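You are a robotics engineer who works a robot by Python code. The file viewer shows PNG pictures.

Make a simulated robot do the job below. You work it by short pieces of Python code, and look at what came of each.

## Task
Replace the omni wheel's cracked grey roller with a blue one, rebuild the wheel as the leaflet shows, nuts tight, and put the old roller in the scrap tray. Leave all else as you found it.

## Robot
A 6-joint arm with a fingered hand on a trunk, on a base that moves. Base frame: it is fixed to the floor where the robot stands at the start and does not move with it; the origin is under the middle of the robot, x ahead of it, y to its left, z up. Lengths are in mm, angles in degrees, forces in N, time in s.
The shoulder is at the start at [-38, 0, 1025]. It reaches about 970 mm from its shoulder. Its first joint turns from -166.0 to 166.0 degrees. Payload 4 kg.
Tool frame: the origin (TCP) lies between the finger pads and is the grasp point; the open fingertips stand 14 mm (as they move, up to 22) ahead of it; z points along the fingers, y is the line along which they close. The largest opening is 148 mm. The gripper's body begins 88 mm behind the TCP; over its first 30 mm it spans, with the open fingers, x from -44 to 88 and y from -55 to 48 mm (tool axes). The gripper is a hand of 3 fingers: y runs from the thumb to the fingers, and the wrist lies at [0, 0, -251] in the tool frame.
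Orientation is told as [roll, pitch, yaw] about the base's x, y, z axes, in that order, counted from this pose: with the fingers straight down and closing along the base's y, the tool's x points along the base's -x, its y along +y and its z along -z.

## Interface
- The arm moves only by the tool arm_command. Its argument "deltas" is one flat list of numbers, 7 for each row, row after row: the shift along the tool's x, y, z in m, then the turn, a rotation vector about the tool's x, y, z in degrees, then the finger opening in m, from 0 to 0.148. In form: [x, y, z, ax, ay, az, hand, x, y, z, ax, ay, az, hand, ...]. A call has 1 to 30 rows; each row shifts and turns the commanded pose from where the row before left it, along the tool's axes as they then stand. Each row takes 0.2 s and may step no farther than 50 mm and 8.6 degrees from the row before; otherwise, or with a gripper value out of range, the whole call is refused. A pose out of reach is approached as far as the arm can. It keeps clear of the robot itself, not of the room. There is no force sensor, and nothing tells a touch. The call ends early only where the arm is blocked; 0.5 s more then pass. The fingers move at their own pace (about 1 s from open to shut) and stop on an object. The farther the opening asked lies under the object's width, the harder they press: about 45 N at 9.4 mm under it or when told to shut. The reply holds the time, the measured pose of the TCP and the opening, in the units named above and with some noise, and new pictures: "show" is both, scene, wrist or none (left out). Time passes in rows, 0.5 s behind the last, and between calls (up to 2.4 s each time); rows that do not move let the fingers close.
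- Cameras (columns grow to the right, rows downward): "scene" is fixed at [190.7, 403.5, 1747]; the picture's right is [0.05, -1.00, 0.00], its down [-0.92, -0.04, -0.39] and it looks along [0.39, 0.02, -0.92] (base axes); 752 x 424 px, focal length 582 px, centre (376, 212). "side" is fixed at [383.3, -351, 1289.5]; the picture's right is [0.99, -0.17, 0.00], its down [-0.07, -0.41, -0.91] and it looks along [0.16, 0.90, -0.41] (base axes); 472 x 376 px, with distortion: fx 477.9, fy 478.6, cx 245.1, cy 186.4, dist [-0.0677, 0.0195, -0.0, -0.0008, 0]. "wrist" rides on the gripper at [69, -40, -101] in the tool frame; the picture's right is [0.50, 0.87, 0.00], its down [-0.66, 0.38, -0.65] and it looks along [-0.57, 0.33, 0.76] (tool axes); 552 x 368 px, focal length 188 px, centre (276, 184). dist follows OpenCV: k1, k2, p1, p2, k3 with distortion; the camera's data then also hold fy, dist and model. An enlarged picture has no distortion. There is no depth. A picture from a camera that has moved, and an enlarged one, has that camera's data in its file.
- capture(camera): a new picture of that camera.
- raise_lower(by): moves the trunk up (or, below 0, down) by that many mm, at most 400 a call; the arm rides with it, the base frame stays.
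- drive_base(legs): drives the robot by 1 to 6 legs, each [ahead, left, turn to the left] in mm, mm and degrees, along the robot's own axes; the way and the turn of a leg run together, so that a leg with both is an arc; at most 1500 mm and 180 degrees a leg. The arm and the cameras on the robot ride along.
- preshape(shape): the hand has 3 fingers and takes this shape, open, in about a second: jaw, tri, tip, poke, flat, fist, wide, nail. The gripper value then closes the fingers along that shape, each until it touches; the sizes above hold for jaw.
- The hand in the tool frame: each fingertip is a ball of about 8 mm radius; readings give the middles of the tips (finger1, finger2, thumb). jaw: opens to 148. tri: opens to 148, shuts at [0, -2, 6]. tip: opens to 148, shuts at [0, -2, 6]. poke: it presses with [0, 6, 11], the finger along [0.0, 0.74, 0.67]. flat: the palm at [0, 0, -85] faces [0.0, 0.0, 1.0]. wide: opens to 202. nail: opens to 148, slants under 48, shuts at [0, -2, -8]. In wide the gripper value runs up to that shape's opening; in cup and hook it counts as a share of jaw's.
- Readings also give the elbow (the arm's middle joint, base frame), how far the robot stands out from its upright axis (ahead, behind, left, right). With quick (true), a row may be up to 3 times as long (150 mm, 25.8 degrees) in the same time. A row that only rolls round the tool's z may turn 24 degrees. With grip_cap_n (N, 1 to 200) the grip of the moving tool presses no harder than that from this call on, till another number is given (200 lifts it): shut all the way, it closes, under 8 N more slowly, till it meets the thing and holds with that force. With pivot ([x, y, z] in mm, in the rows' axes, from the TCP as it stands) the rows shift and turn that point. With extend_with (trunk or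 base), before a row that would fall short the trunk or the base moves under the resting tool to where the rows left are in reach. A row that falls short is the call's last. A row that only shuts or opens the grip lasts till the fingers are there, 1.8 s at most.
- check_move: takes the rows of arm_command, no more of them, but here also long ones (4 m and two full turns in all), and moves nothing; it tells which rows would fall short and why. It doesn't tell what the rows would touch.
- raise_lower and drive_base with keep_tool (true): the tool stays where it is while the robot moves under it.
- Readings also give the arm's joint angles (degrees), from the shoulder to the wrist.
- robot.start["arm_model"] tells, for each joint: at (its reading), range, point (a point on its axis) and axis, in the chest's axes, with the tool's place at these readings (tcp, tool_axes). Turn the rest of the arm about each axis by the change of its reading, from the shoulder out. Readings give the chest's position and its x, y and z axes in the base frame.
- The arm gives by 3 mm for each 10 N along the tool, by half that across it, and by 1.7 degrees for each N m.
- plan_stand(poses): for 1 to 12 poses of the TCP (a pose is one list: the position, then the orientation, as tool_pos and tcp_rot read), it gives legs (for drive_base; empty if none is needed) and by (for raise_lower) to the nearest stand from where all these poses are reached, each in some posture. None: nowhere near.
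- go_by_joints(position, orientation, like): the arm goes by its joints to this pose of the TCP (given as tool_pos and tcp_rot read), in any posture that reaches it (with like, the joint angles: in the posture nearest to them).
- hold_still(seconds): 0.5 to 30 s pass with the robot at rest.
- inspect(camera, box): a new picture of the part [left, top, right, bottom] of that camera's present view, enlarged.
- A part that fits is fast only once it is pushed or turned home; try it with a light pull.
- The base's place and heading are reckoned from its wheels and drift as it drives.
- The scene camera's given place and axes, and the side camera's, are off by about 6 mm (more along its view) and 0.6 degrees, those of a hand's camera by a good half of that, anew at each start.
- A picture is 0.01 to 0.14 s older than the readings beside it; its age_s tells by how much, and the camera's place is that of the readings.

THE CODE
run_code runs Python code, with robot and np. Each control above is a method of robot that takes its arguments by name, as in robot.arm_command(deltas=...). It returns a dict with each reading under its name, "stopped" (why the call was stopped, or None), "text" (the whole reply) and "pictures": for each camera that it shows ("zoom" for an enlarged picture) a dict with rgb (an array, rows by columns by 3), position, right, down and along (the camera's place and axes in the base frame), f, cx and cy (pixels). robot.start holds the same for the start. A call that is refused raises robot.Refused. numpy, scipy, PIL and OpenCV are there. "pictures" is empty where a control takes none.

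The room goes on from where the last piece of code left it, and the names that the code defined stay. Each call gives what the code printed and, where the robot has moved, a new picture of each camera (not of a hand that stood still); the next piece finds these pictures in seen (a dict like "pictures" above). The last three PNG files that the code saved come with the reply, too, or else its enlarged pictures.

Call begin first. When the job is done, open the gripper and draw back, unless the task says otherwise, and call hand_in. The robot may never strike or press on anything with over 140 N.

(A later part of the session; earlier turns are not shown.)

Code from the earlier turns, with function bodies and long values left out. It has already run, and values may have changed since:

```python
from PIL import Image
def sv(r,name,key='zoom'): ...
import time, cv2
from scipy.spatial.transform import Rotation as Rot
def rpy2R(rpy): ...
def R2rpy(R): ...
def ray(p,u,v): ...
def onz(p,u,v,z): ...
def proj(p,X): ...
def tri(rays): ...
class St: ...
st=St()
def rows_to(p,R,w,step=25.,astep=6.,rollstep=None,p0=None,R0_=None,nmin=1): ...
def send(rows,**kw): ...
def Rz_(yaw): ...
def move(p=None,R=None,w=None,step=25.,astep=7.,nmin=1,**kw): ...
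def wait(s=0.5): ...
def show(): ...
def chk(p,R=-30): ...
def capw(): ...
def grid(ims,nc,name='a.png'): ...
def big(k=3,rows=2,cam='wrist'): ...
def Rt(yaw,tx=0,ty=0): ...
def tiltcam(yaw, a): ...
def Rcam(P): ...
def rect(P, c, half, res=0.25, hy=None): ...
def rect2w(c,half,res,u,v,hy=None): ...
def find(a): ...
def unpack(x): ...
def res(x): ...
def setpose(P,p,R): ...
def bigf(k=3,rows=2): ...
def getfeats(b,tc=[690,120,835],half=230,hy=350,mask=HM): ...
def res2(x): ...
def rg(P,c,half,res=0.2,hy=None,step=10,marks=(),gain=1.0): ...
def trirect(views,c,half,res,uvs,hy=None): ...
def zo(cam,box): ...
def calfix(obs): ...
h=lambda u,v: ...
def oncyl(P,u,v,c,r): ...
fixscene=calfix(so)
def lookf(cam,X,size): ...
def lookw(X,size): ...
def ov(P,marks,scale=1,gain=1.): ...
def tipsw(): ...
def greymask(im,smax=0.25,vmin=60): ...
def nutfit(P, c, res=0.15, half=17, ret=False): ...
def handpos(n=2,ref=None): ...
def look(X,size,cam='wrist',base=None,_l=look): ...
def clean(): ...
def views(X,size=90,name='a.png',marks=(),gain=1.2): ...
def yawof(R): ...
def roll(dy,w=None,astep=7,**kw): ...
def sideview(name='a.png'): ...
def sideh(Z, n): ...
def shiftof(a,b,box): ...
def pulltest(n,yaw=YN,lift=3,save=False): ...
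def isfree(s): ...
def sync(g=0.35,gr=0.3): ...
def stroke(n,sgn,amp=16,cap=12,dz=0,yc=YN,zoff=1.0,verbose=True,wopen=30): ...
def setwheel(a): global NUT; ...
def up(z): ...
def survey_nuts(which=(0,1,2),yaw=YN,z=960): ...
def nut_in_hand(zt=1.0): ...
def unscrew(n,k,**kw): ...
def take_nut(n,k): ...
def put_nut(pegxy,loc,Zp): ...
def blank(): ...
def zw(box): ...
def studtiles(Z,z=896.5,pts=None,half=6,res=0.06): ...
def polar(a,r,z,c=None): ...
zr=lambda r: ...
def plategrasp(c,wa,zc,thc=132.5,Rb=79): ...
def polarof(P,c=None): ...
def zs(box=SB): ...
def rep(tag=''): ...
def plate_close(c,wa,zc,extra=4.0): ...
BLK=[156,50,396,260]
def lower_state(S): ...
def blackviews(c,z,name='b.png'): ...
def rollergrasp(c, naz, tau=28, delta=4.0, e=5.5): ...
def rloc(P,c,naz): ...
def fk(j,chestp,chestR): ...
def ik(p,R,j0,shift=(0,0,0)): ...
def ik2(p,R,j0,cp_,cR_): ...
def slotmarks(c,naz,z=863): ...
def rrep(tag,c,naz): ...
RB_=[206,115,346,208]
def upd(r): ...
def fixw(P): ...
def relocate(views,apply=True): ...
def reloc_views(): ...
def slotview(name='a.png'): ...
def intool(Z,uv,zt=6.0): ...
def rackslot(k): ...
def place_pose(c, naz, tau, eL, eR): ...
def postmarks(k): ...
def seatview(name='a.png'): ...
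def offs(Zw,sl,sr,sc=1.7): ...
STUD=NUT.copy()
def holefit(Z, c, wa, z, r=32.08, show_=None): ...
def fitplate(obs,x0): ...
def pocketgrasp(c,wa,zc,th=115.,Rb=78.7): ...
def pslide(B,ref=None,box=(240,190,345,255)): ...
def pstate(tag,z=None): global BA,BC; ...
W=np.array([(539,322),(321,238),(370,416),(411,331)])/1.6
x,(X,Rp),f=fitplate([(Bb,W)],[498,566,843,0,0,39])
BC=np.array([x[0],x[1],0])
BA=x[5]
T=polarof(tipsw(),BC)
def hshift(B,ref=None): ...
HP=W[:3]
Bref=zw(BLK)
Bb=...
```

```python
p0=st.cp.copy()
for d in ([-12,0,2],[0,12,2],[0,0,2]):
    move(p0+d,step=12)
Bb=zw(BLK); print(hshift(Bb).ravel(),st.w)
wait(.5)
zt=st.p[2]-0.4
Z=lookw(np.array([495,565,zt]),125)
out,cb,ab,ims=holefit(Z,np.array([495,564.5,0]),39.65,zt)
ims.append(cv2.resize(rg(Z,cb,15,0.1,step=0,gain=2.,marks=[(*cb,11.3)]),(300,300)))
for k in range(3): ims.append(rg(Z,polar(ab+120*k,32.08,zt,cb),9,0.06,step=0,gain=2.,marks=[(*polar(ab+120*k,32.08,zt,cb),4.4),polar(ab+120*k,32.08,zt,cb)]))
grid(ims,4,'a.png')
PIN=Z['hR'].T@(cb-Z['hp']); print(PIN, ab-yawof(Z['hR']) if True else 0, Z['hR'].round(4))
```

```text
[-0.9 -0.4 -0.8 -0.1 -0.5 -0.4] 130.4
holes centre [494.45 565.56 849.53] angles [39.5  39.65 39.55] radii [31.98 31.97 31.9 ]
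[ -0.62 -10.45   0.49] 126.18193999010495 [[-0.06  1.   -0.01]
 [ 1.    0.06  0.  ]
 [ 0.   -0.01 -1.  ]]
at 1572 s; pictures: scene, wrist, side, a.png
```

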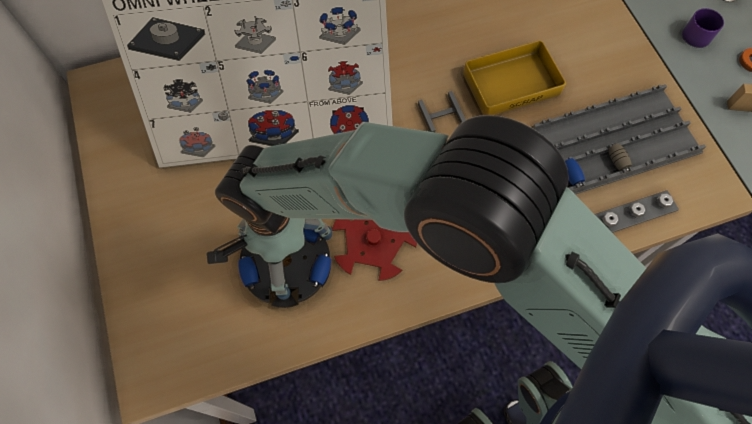

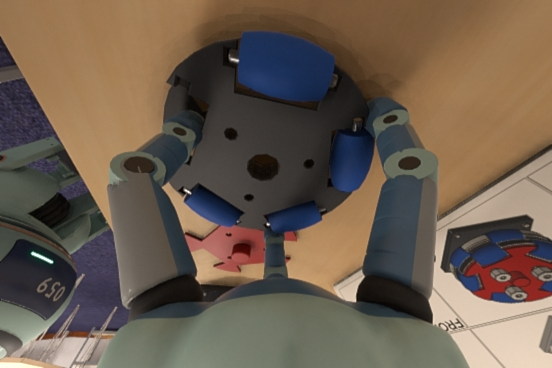

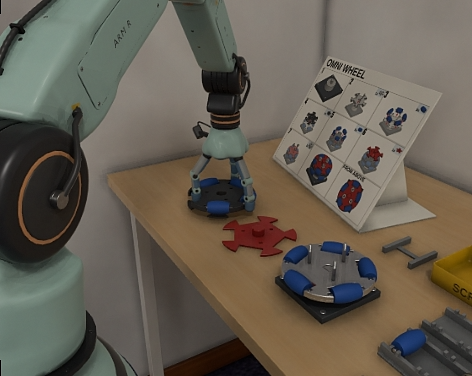

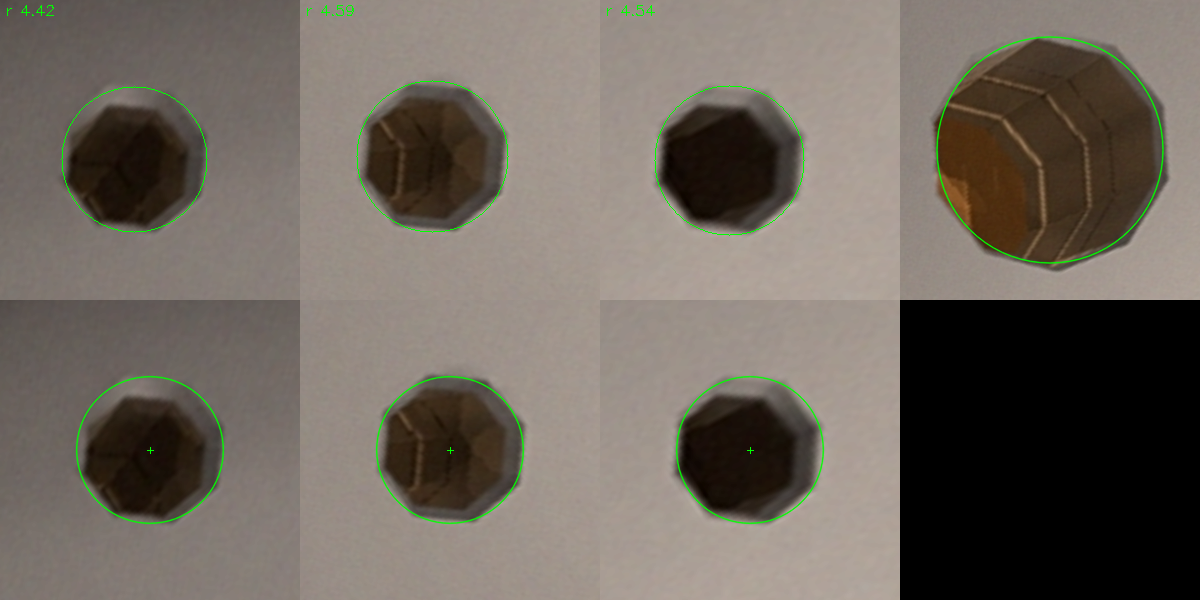

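```python
POFF=ab-yawof(Z['hR'])
SC=STUD.mean(0); sa=np.mean([(np.degrees(np.arctan2(*(STUD[k]-SC)[1::-1]))-a_+180)%360-180 for k,a_ in ((0,142.8),(1,22.8),(2,262.8))])+22.8; print(SC,sa)
Rw=Rz_(sa-POFF)
def platepose(ztop,d=(0,0)): return np.array([SC[0]+d[0],SC[1]+d[1],ztop])-Rw@PIN
pA=np.array([st.cp[0],st.cp[1],932.]); pB=platepose(932)
print(chk(pB,Rw))
R_a=st.cR.copy()
move(pA,step=6); s=hshift(zw(BLK)); print(s.ravel(),st.w)
for f_ in (1/3,2/3,1):
    if abs(s).max()>3: print('slip'); break
    Rm=Rot.from_rotvec(Rot.from_matrix(Rw@R_a.T).as_rotvec()*f_).as_matrix()@R_a
    move(pA+(pB-pA)*f_,Rm,step=8); s=hshift(zw(BLK)); print(s.ravel(),st.w)
wait(.5); print(st.p-st.cp,Rot.from_matrix(st.R@st.cR.T).as_rotvec(degrees=True))
A=lookf('side',SC+[0,0,10],190); Image.fromarray(ov(A,list(STUD),2,1.4)).save('a.png')
```

```text
[616.68 237.41 896.5 ] 22.706900026830102
every row is in reach
[-13.1  -8.9 -18.5   4.3   0.3   4.1] 16.3
slip
[-0.85 -0.69 -0.77] [-0.02  0.3  -0.02]
at 1576 s; pictures: scene, wrist, side, a.png
```

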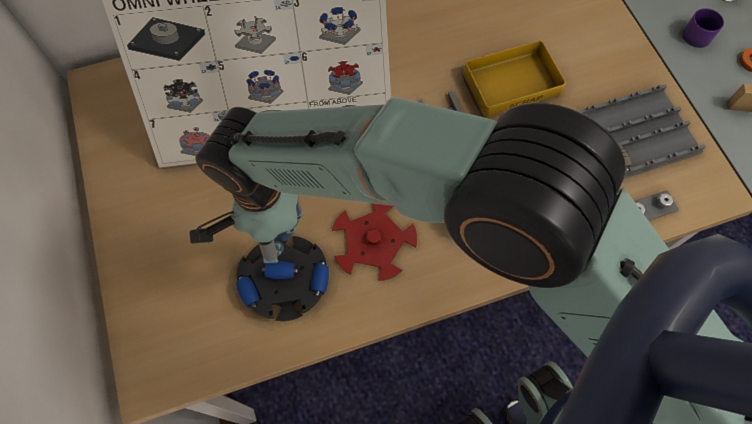

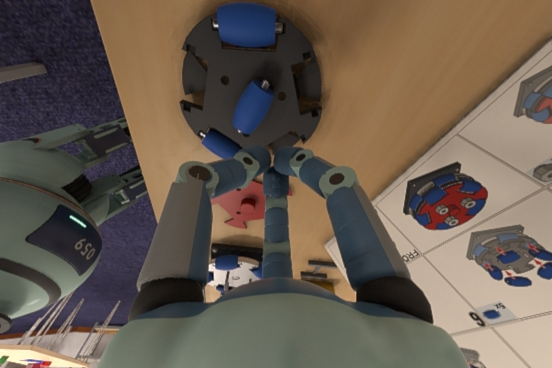

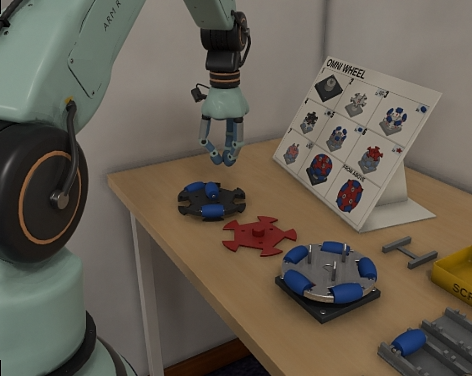

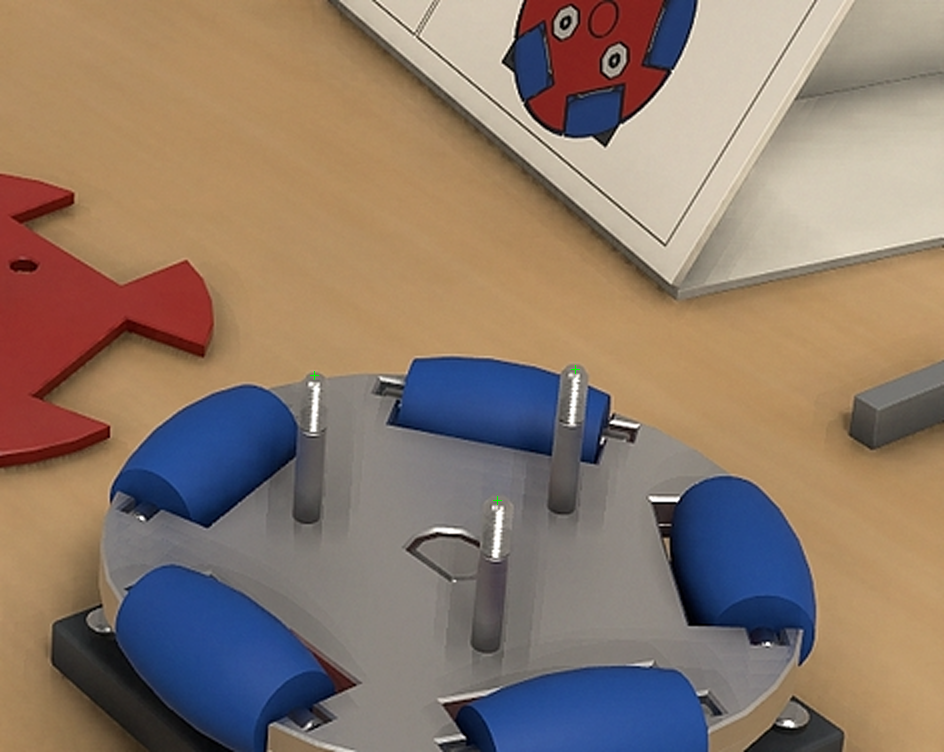

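```python
print(st.tips,st.w)
A=lookf('side',np.array([475,575,850.]),260); Image.fromarray(ov(A,[],2,1.4)).save('a.png')
Z3=zw([156,0,396,210]); Image.fromarray(ov(Z3,[],2,1.5)).save('b.png')
A2=lookf('scene',np.array([475,575,850.]),260); Image.fromarray(ov(A2,[],1.5,1.4)).save('c.png')
```

```text
[[  7.    2.2   7.1]
 [ -6.    2.3   6.7]
 [  0.  -14.8   5.6]] 1.8
at 1576 s; pictures: a.png, b.png, c.png
```

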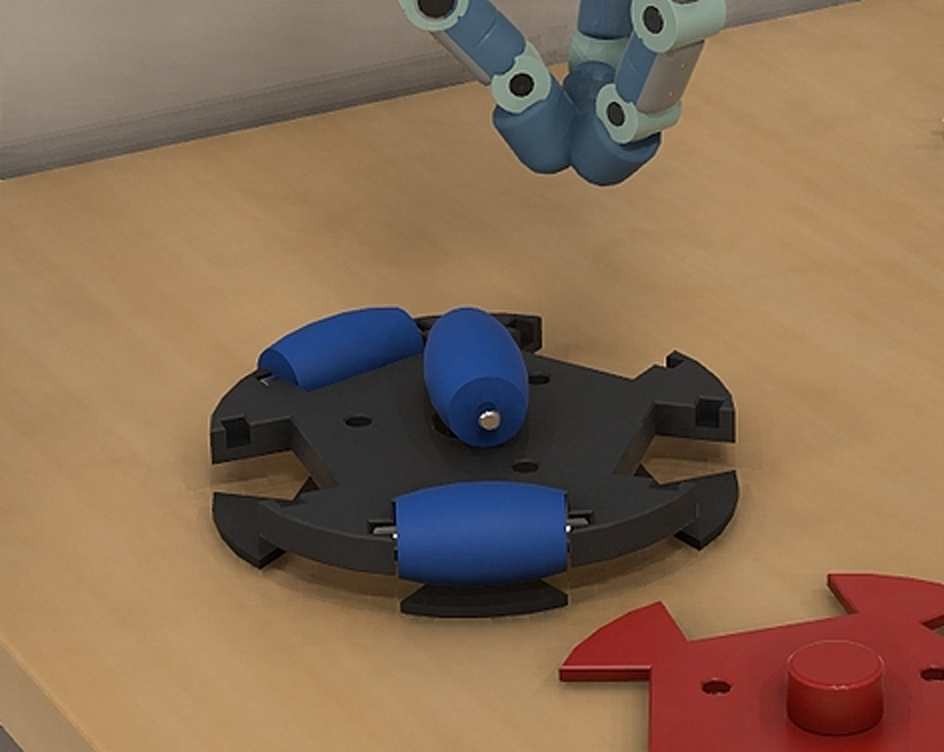

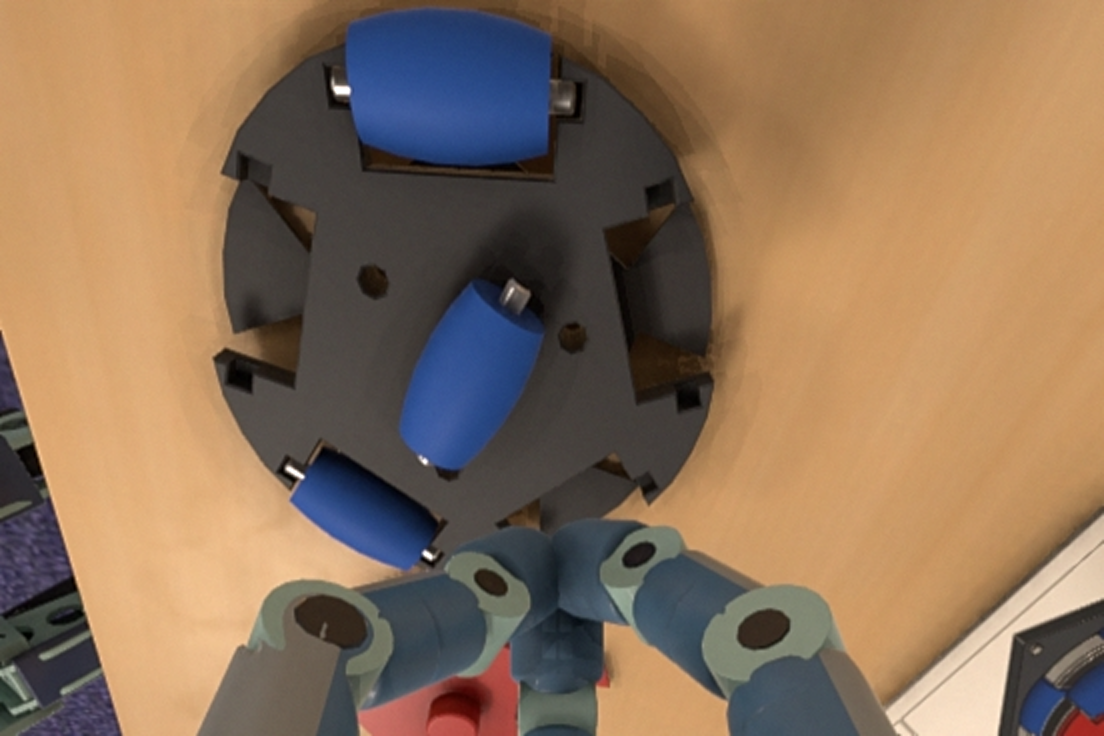

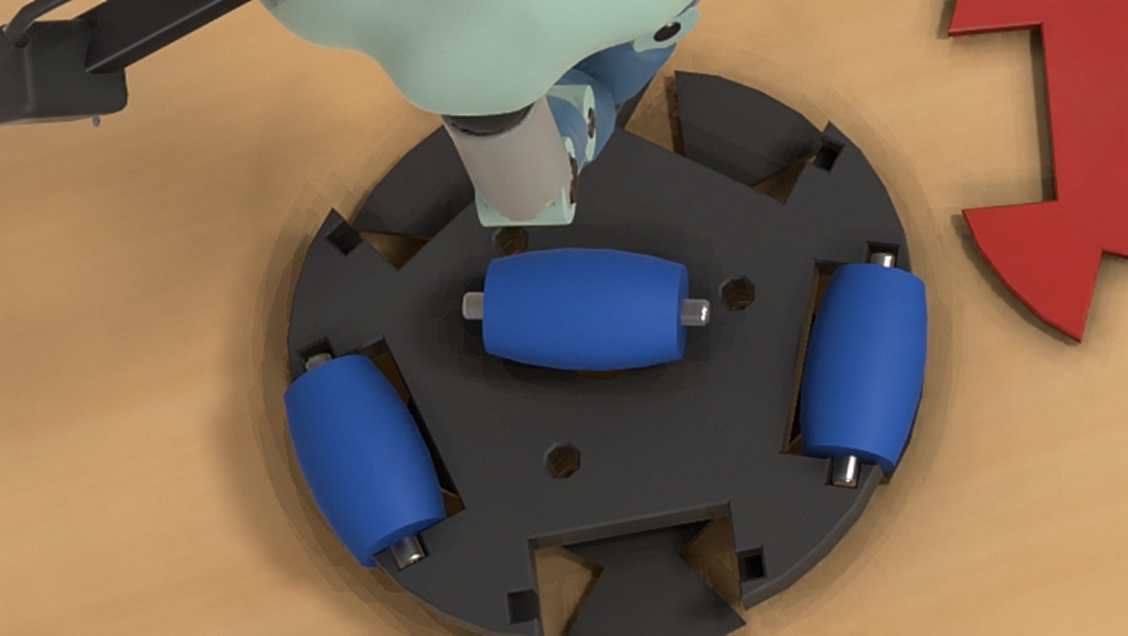

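```python
for cam,nm in (('scene','a.png'),('side','b.png'),('wrist','c.png')):
    P=robot.capture(camera=cam)['pictures'][cam]
    Image.fromarray(cv2.resize(np.clip(P['rgb']*1.5,0,255).astype(np.uint8),None,fx=2,fy=2,interpolation=cv2.INTER_CUBIC)).save(nm)
```

```text
at 1576 s; pictures: a.png, b.png, c.png
```

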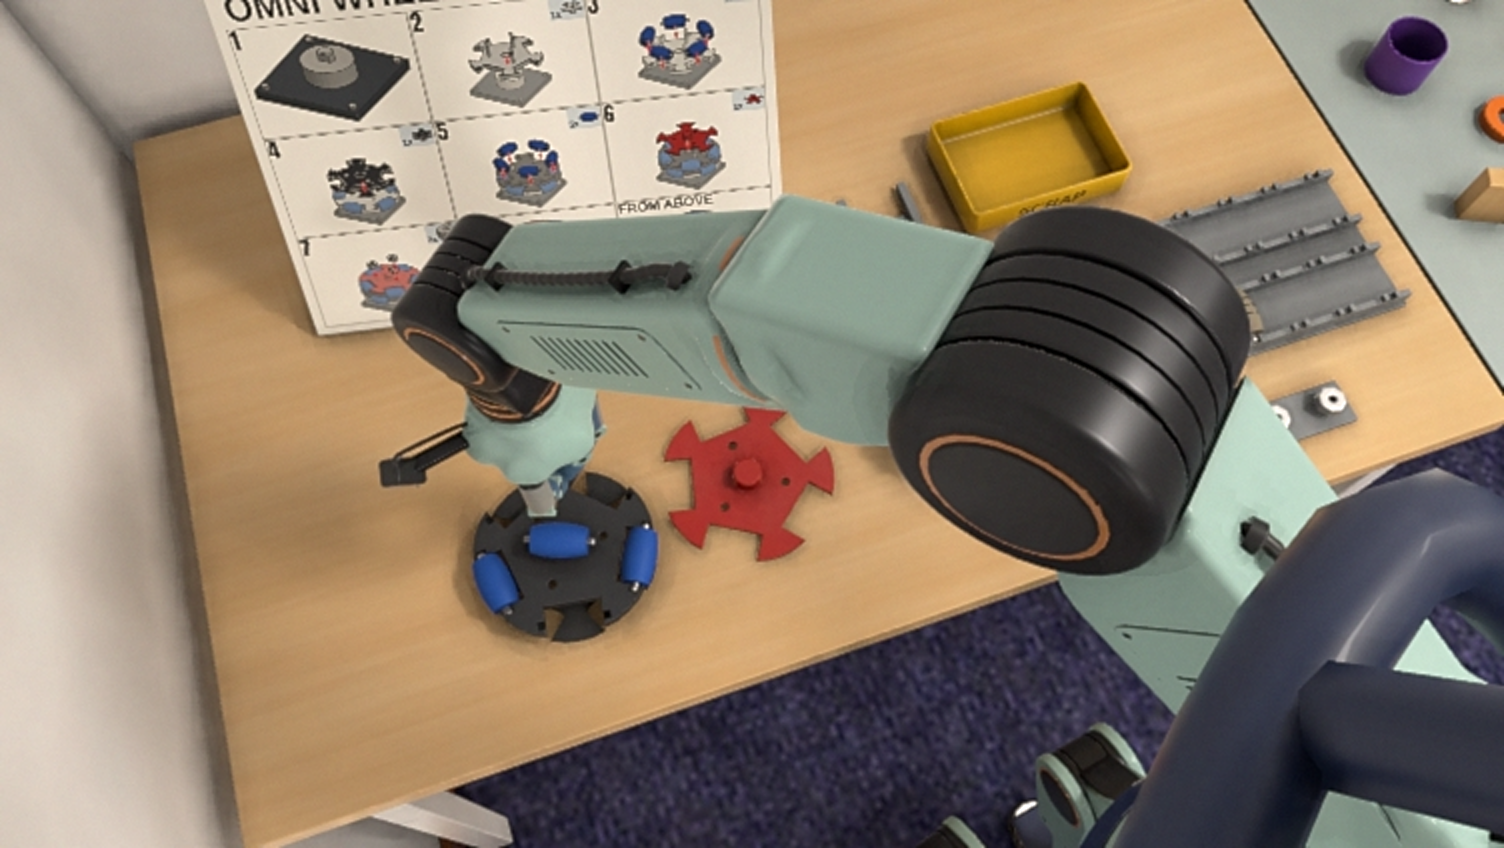

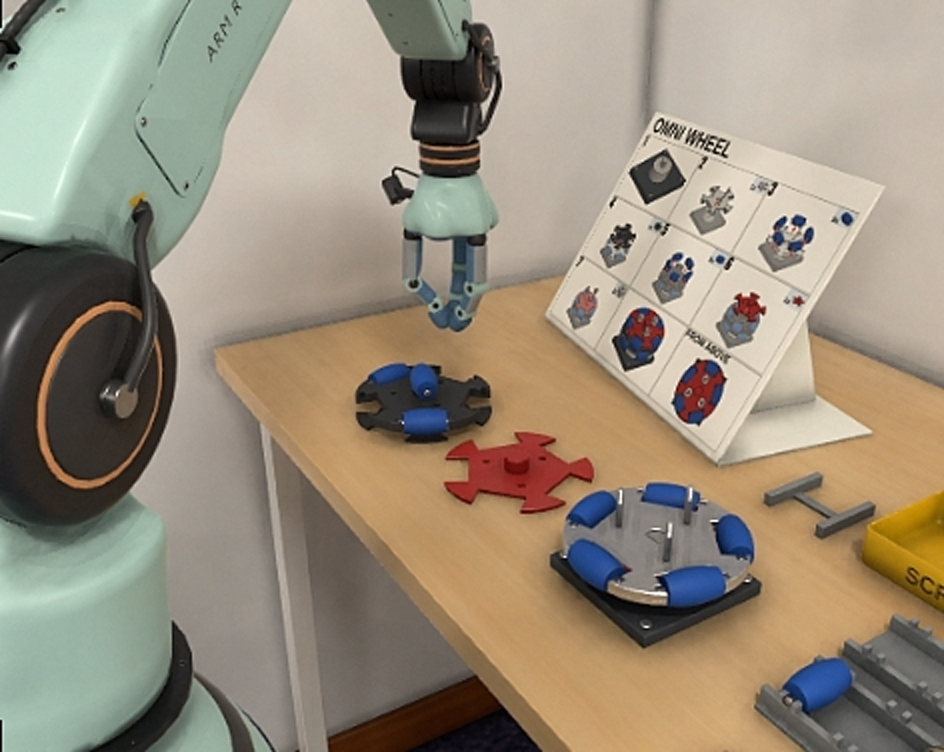

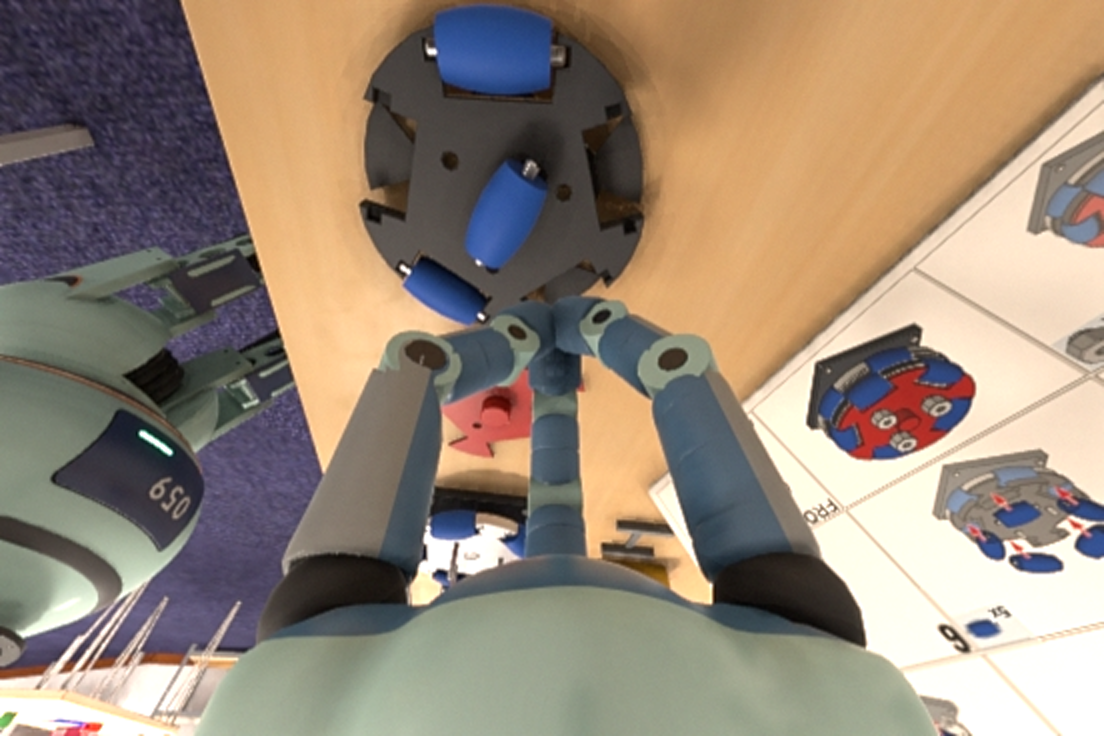

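```python
move([st.cp[0],st.cp[1],980],w=100,step=20,grip_cap_n=5)
r=robot.preshape(shape='jaw'); upd(r); st.cw=148
print({k:v for k,v in st.r.items() if k not in('pictures','text')})
print(st.T,st.t)
```

```text
{'stopped': None, 'time': 1578.4, 'tool_pos': [505.5, 565.6, 980.1], 'tcp_rot': [-0.3, 0.0, -86.4], 'grip_width': 144.5, 'shape': 'jaw', 'fingertips': [[71.3, 41.9, 6.6], [-70.7, 41.4, 5.7], [0.1, -81.6, 6.2]], 'joint angles': [-28.6, 32.4, 0.0, 82.9, -4.2, 57.9, 60.8], 'elbow': [365.8, 283.7, 1382.2], 'trunk travel left (down, up)': [-269.0, 48.0], 'robot x, y, heading': [251.8, 73.5, 33.7], 'stands out': [569.0, 282.0, 382.0, 260.0], 'chest position': [203.0, 42.0, 1123.8], 'chest axes': [[0.8243, 0.5489, -0.1386], [-0.5542, 0.8324, 0.0], [0.1154, 0.0768, 0.9903]]}
[[ 1.  0.  0.]
 [-0.  1.  0.]
 [ 0.  0.  1.]] [ 0.12  0.36 -0.57]
at 1578 s; pictures: scene, wrist, side
```

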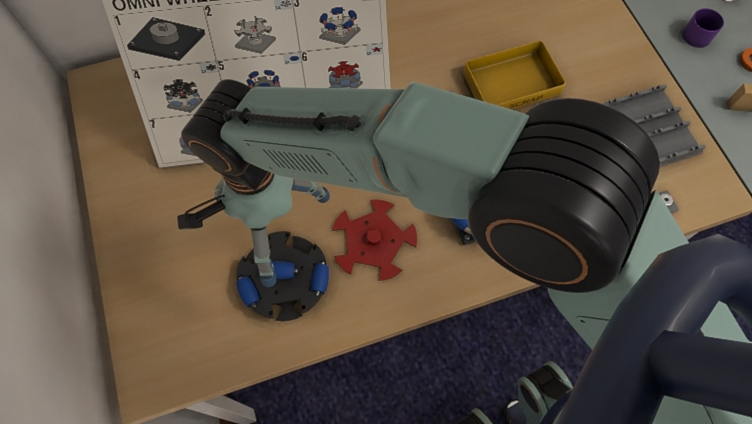

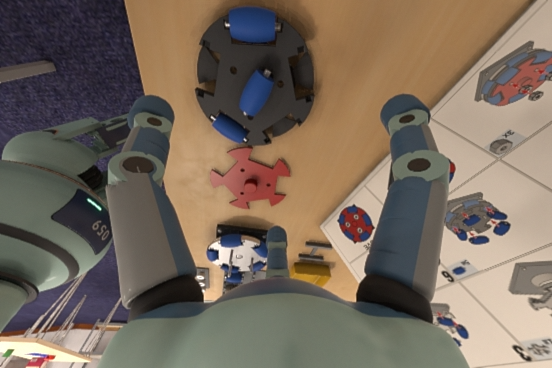

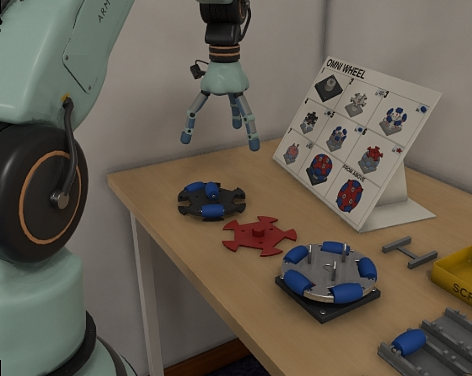

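```python
Ps=fixscene(robot.capture(camera='scene')['pictures']['scene'])
for uv in ((122,423),(300,367),(530,290),(750,212),(68,72),(625,2)): print(uv,onz(Ps,*uv,820))
R1=tiltcam(-70,25)
p1=np.array([270,560,1000.]); print(chk(p1,R1), (R1@np.array([-0.57,0.33,0.76])))
move(p1,R1,step=25); wait(.5)
b=bigf(3,2); Image.fromarray(np.clip(b['rgb']*1.3,0,255).astype(np.uint8)).save('a.png'); F1=b
```

```text
(122, 423) [241.66 786.44 820.  ]
(300, 367) [332.14 529.01 820.  ]
(530, 290) [467.53 165.4  820.  ]
(750, 212) [ 619.98 -223.73  820.  ]
(68, 72) [ 870.83 1024.05  820.  ]
(625, 2) [1084.66  -72.5   820.  ]
every row is in reach [ 0.21 -0.18 -0.97]
at 1581 s; pictures: scene, wrist, side, a.png
```

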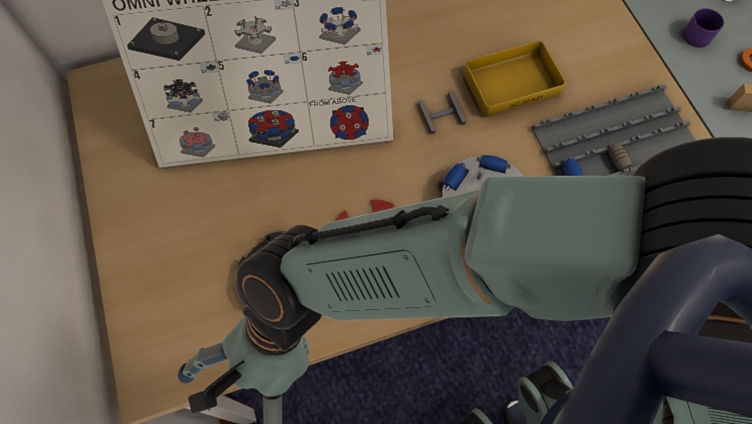

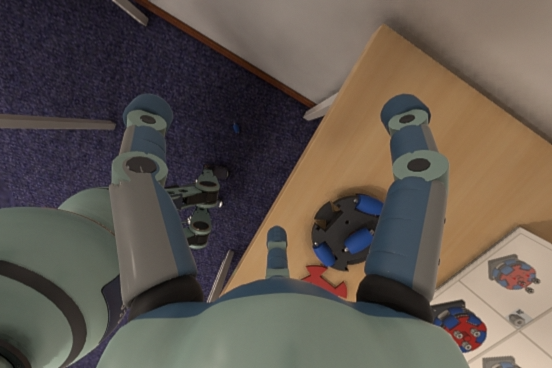

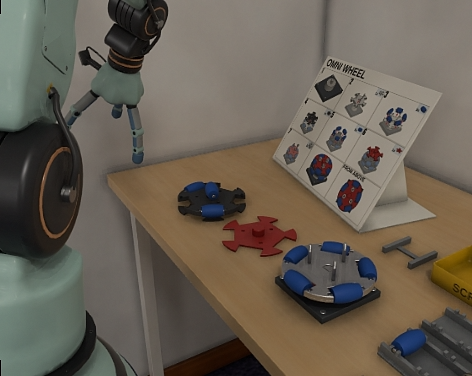

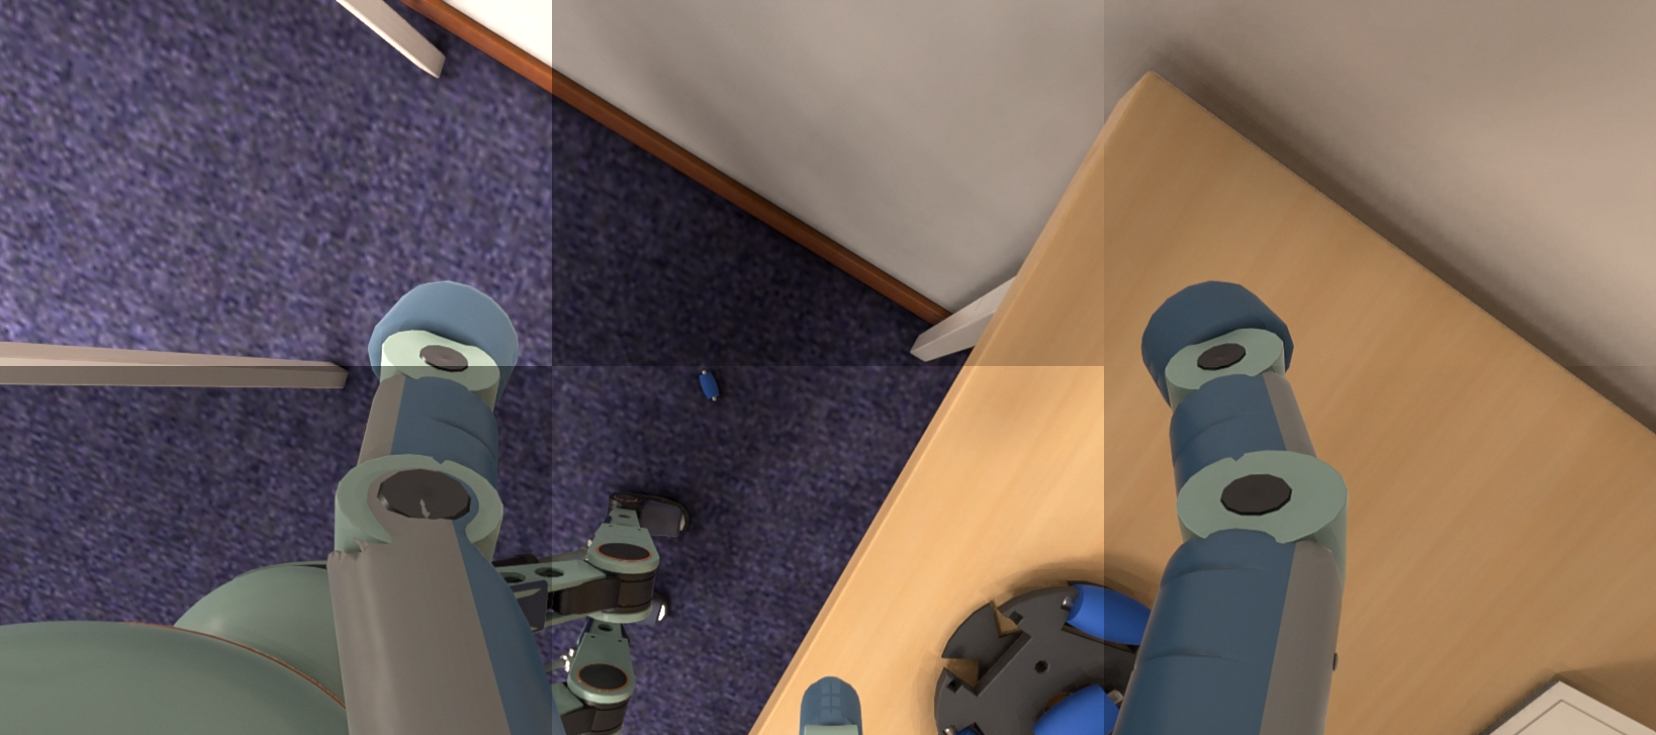

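```python
FR=onz(F1,709,386,14); print('roller',FR, onz(F1,703,372,14), onz(F1,716,400,14))
for nm,uv in (('table leg',(918,355)),('wall a',(945,322)),('wall b',(400,0)),('wall c',(555,95)),('leg2',(440,72)),('leg3',(345,378)),('foot tip',(688,520)),('foot heel',(612,500)),('foot2',(665,610))): print(nm,onz(F1,*uv,0))
print('table corner',onz(F1,1152,72,820),onz(F1,760,734,820))
Zf=lookw(FR,200); Image.fromarray(ov(Zf,[FR],2,1.3)).save('a.png')
for yaw in (-120,-60,0,60,120,180):
    try:
        r=robot.plan_stand(poses=[[float(FR[0]),float(FR[1]),20.,0,0,yaw]]); print(yaw,r['text'][:300])
    except Exception as e: print(yaw,e)
print(robot.start['text'][:1500])
```

```text
roller [ 96.02 419.78  14.  ] [ 70.34 428.58  14.  ] [123.27 412.32  14.  ]
table leg [308.51 759.08   0.  ]
wall a [294.9  833.44   0.  ]
wall b [-668.31  449.14    0.  ]
wall c [-417.4   544.28    0.  ]
leg2 [-563.13  421.51    0.  ]
leg3 [-363.27 -101.06    0.  ]
foot tip [257.58 204.17   0.  ]
foot heel [128.61 115.88   0.  ]
foot2 [367.54  29.97   0.  ]
table corner [236.67 786.4  820.  ] [379.27 412.99 820.  ]
-120 legs: None
by: None
-60 legs: None
by: None
0 legs: None
by: None
60 legs: None
by: None
120 legs: None
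by: None
180 legs: None
by: None
time: 0.0
tool_pos: [398.1, 138.1, 1052.0]
tcp_rot: [0.0, -0.1, 0.0]
grip_width: 147.8
shape: jaw
fingertips: [[71.0, 41.6, 5.6], [-71.3, 41.6, 6.3], [0.1, -82.3, 6.2]]
joint angles: [-20.3, 2.4, 0.0, 96.7, -3.9, 70.7, -68.8]
elbow: [80.7, 19.7, 1379.4]
trunk travel left (down, up): [-175.0, 142.0]
robot x, y, heading: [0.9, -2.1, 0.0]
stands out: [481.0, 313.0, 382.0, 260.0]
chest position: [-66.8, -1.2, 1031.1]
chest axes: [[0.9823, 0.0, -0.1875], [0.0, 1.0, 0.0], [0.1875, 0.0, 0.9823]]
at 1581 s; pictures: scene, wrist, side, a.png
```

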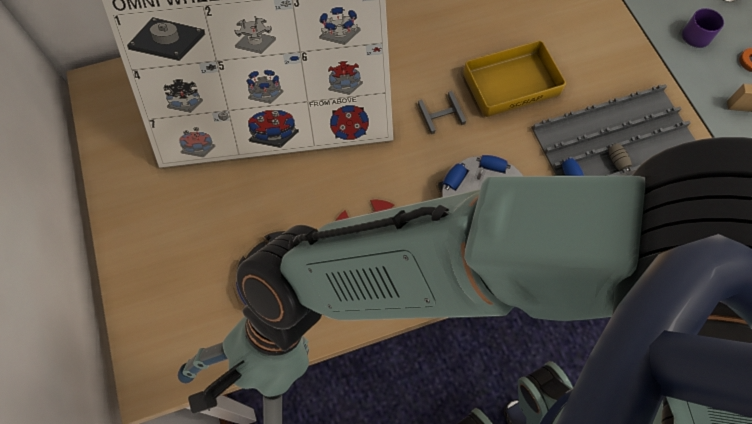

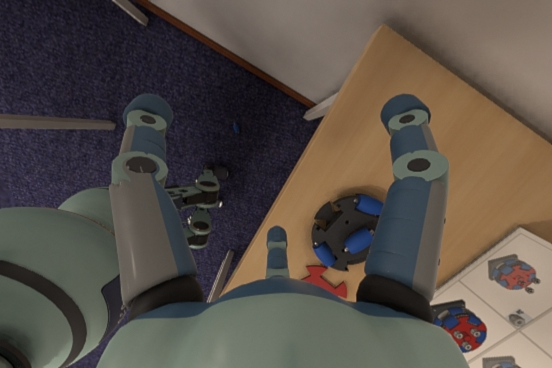

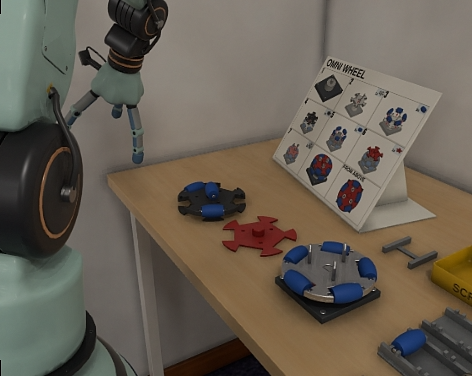

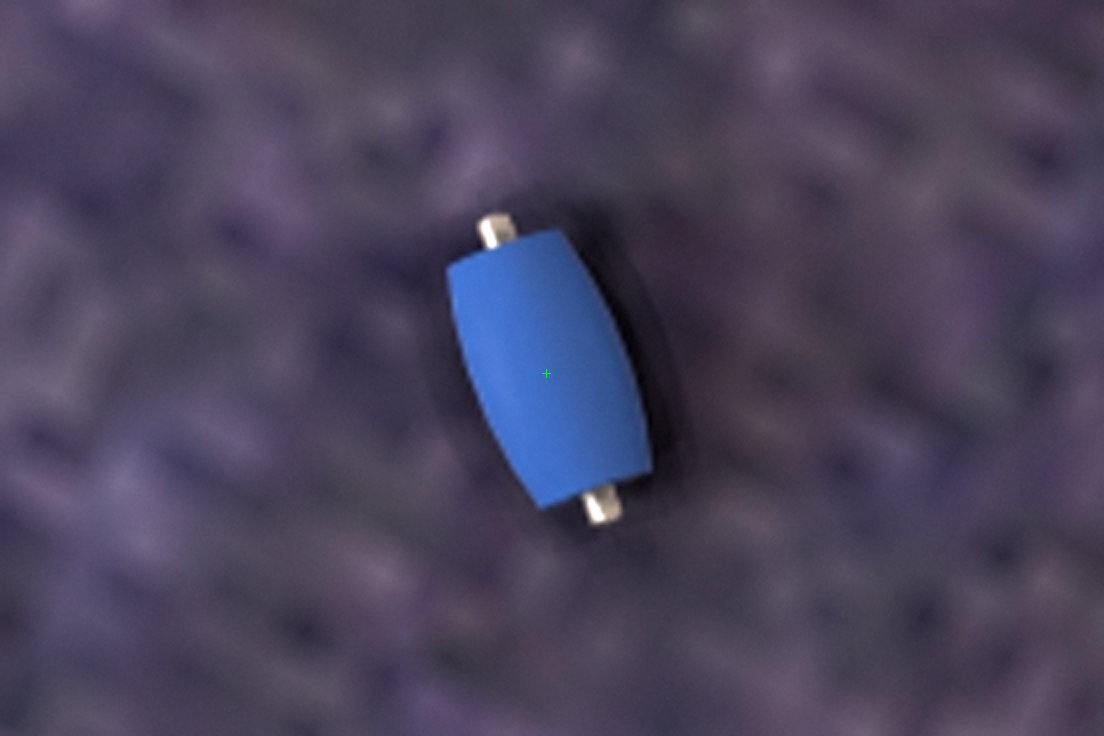

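```python
import time
t0=time.time()
for z in (400,300,200,150,100,70,40):
    r=robot.plan_stand(poses=[[float(FR[0]),float(FR[1]),float(z),0,0,0]]); print(z,r['text'].replace('\n',' '),round(time.time()-t0,1))
```

```text
400 legs: [] by: -100.0 0.3
300 legs: [] by: -200.0 0.5
200 legs: [[0.0, 75.0, 0.0]] by: -200.0 0.8
150 legs: [[75.0, 75.0, 0.0]] by: -200.0 1.3
100 legs: [] by: -200.0 1.6
70 legs: None by: None 2.0
40 legs: None by: None 2.2
at 1581 s; pictures: scene, wrist, side
```

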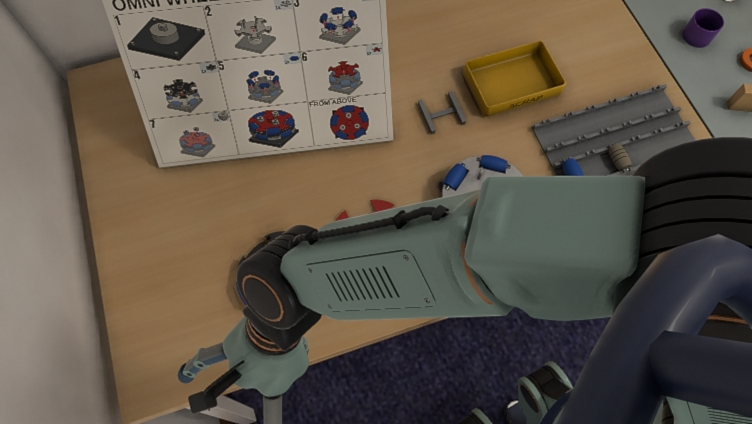

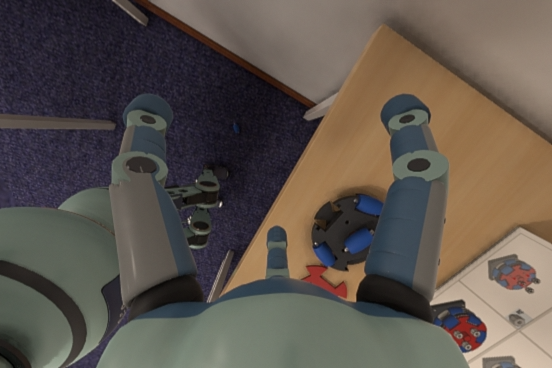

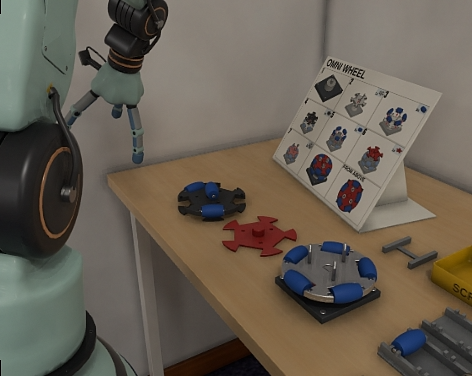

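```python
print(onz(Ps,279,270,856), onz(Ps,283,277,842))
c0=onz(Ps,279,270,856)
move([c0[0],c0[1],960],-25,w=100,step=25); move([c0[0],c0[1],905],-25,step=15); wait(.7); sync()
Zr=lookw(c0,90); Image.fromarray(ov(Zr,[],2,1.4)).save('a.png')
Z2=lookw(c0*[1,1,0]+[0,0,842],230); Image.fromarray(rg(Z2,[c0[0],c0[1],842],90,0.2,gain=1.6)).save('b.png')
Zs=lookf('side',c0,90); Image.fromarray(ov(Zs,[],2,1.4)).save('c.png')
```

```text
[475.72 570.67 856.  ] [468.69 565.65 842.  ]
at 1586 s; pictures: scene, wrist, side, a.png, b.png, c.png
```

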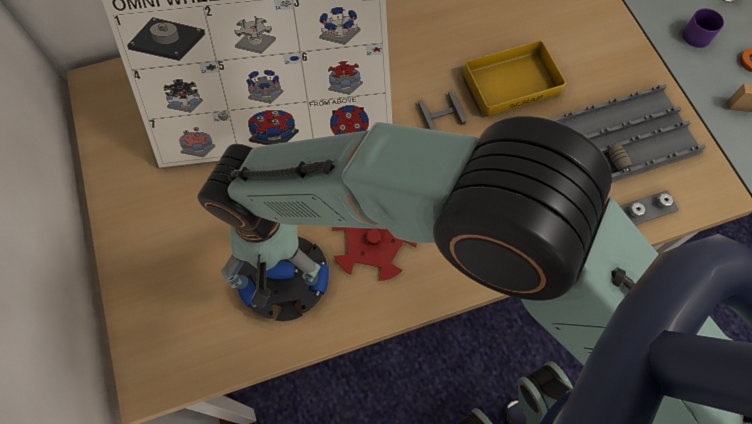

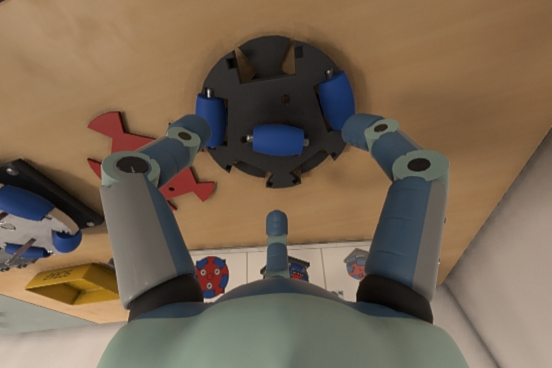

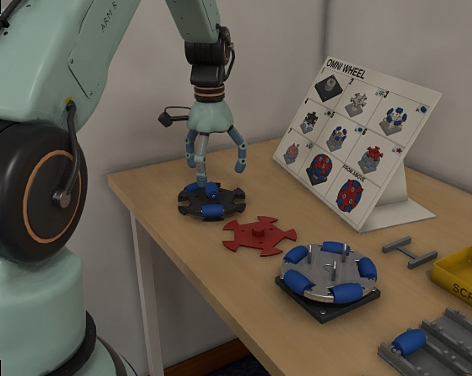

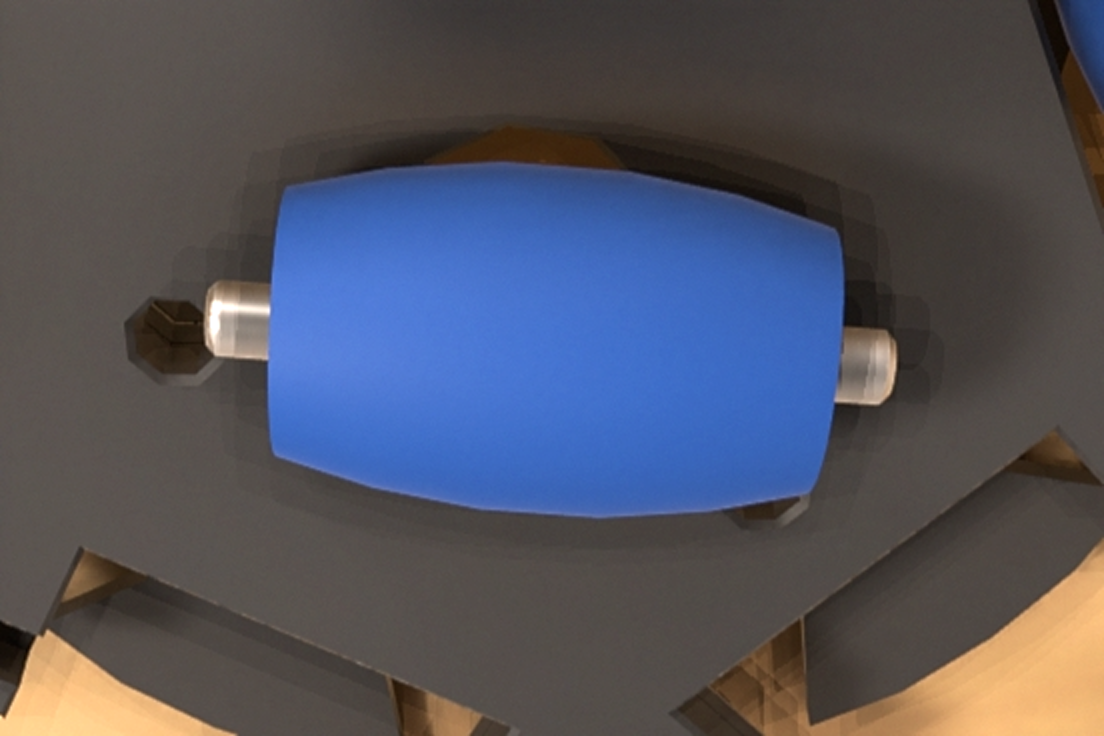

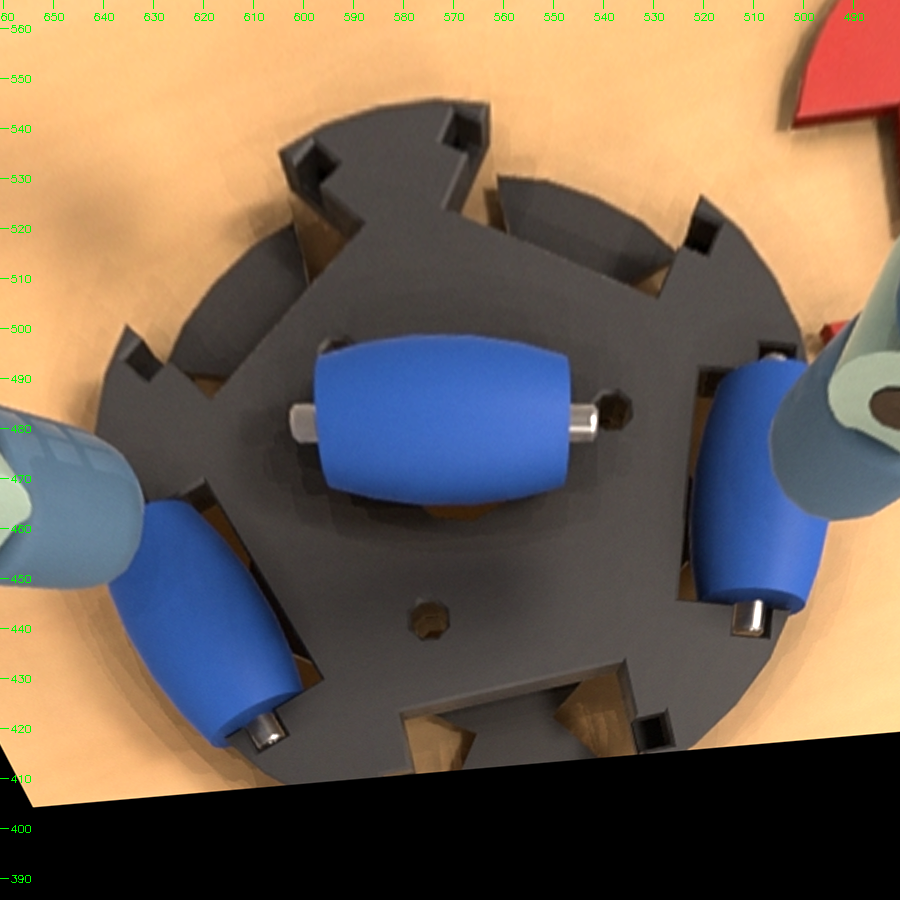

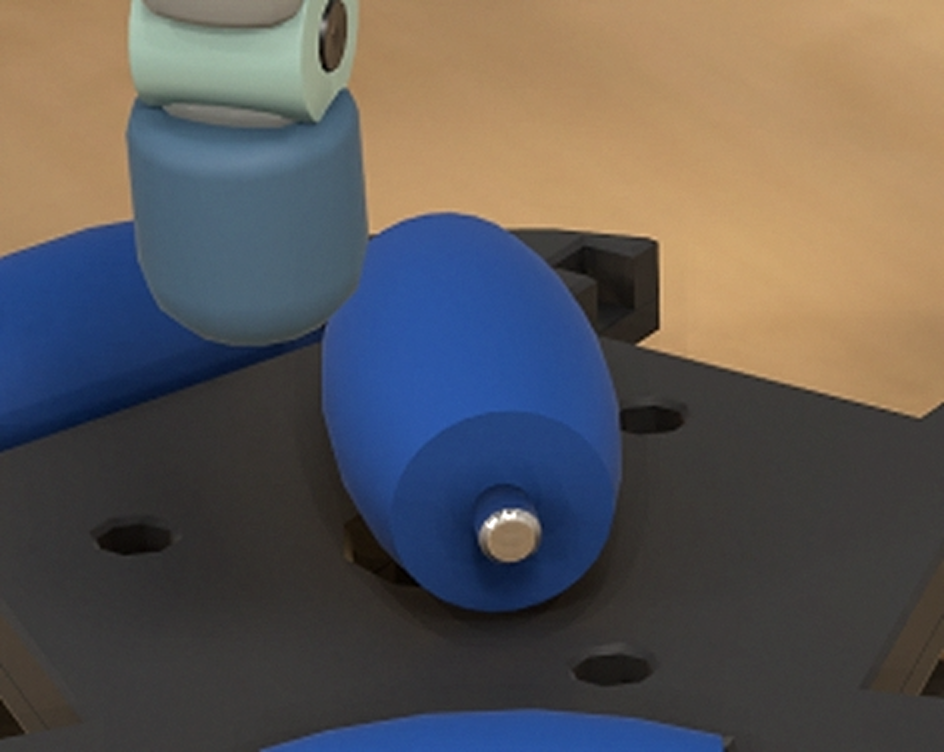

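```python
X,e_=tri([ray(Zr,206/2,319/2),ray(Zs,510/2,536/2)]); print(X,e_)
zL=855.3
a_=onz(Zr,205/2,319/2,zL); b_=onz(Zr,897/2,368/2,zL); LC=(a_+b_)/2; dL=(b_-a_)/np.linalg.norm(b_-a_); print(LC,np.linalg.norm(b_-a_),dL)
LAZ=np.degrees(np.arctan2(dL[1],dL[0]))-90
def pickroller(LC,LAZ,tau,delta=1.2,w=49,back=22):
    gp,gR,inh=rollergrasp(LC,LAZ,tau,delta,5.3)
    move(gp-gR[:,2]*back,gR,w=w,step=10,grip_cap_n=5); wait(.5); sync(); 
    move(gp,gR,step=6); wait(.5); sync(.3); move(gp,gR); rrep('at',LC,LAZ)
    for cap in (1,3,5):
        move(w=0,grip_cap_n=cap); wait(.5); rrep(cap,LC,LAZ)
    R0_=zw(RB_)
    move(st.cp+[0,0,3]); R1_=zw(RB_); rrep('up3',LC,LAZ)
    grid([ov(R0_,[],1.4,1.3),ov(R1_,[],1.4,1.3)],2,'a.png'); return R1_
R1_=pickroller(LC,LAZ,3)
```

```text
[475.22 542.3  852.48] [np.float64(0.4895304644827616), np.float64(0.48953046448292603)]
[474.18 570.92 855.3 ] 56.745147094369244 [-0.  1.  0.]
at w 49.4 e [ 0.04  0.7  -1.33] [ 0.19  0.13 -0.15] tips [ 28.57 -21.27   1.02   1.71  26.95  -0.71 -27.25 -20.72   1.09] [32.16 32.16 32.01]
1 w 32.2 e [-0.06  0.6  -1.23] [ 0.19  0.13 -0.15] tips [ 20.83 -18.17   1.01   0.41  20.94  -0.59 -18.77 -16.9    0.71] [23.97 26.25 22.6 ]
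3 w 33.7 e [ 0.04  0.7  -1.43] [ 0.19  0.13 -0.15] tips [ 20.48 -15.89   0.99   0.93  20.1   -1.24 -17.85 -15.58   1.25] [22.48 25.33 21.3 ]
5 w 31.3 e [ 0.04  0.7  -1.43] [ 0.19  0.13 -0.15] tips [ 20.48 -15.89   0.99   0.93  20.1   -1.24 -17.68 -16.12   0.38] [22.48 25.33 21.4 ]
up3 w 31.3 e [ 0.94 -0.1  -0.83] [ 0.19  0.13 -0.15] tips [ 19.67 -15.     4.59   0.13  20.99   2.36 -18.49 -15.22   3.98] [22.48 25.33 21.4 ]
at 1593 s; pictures: scene, wrist, side, a.png
```

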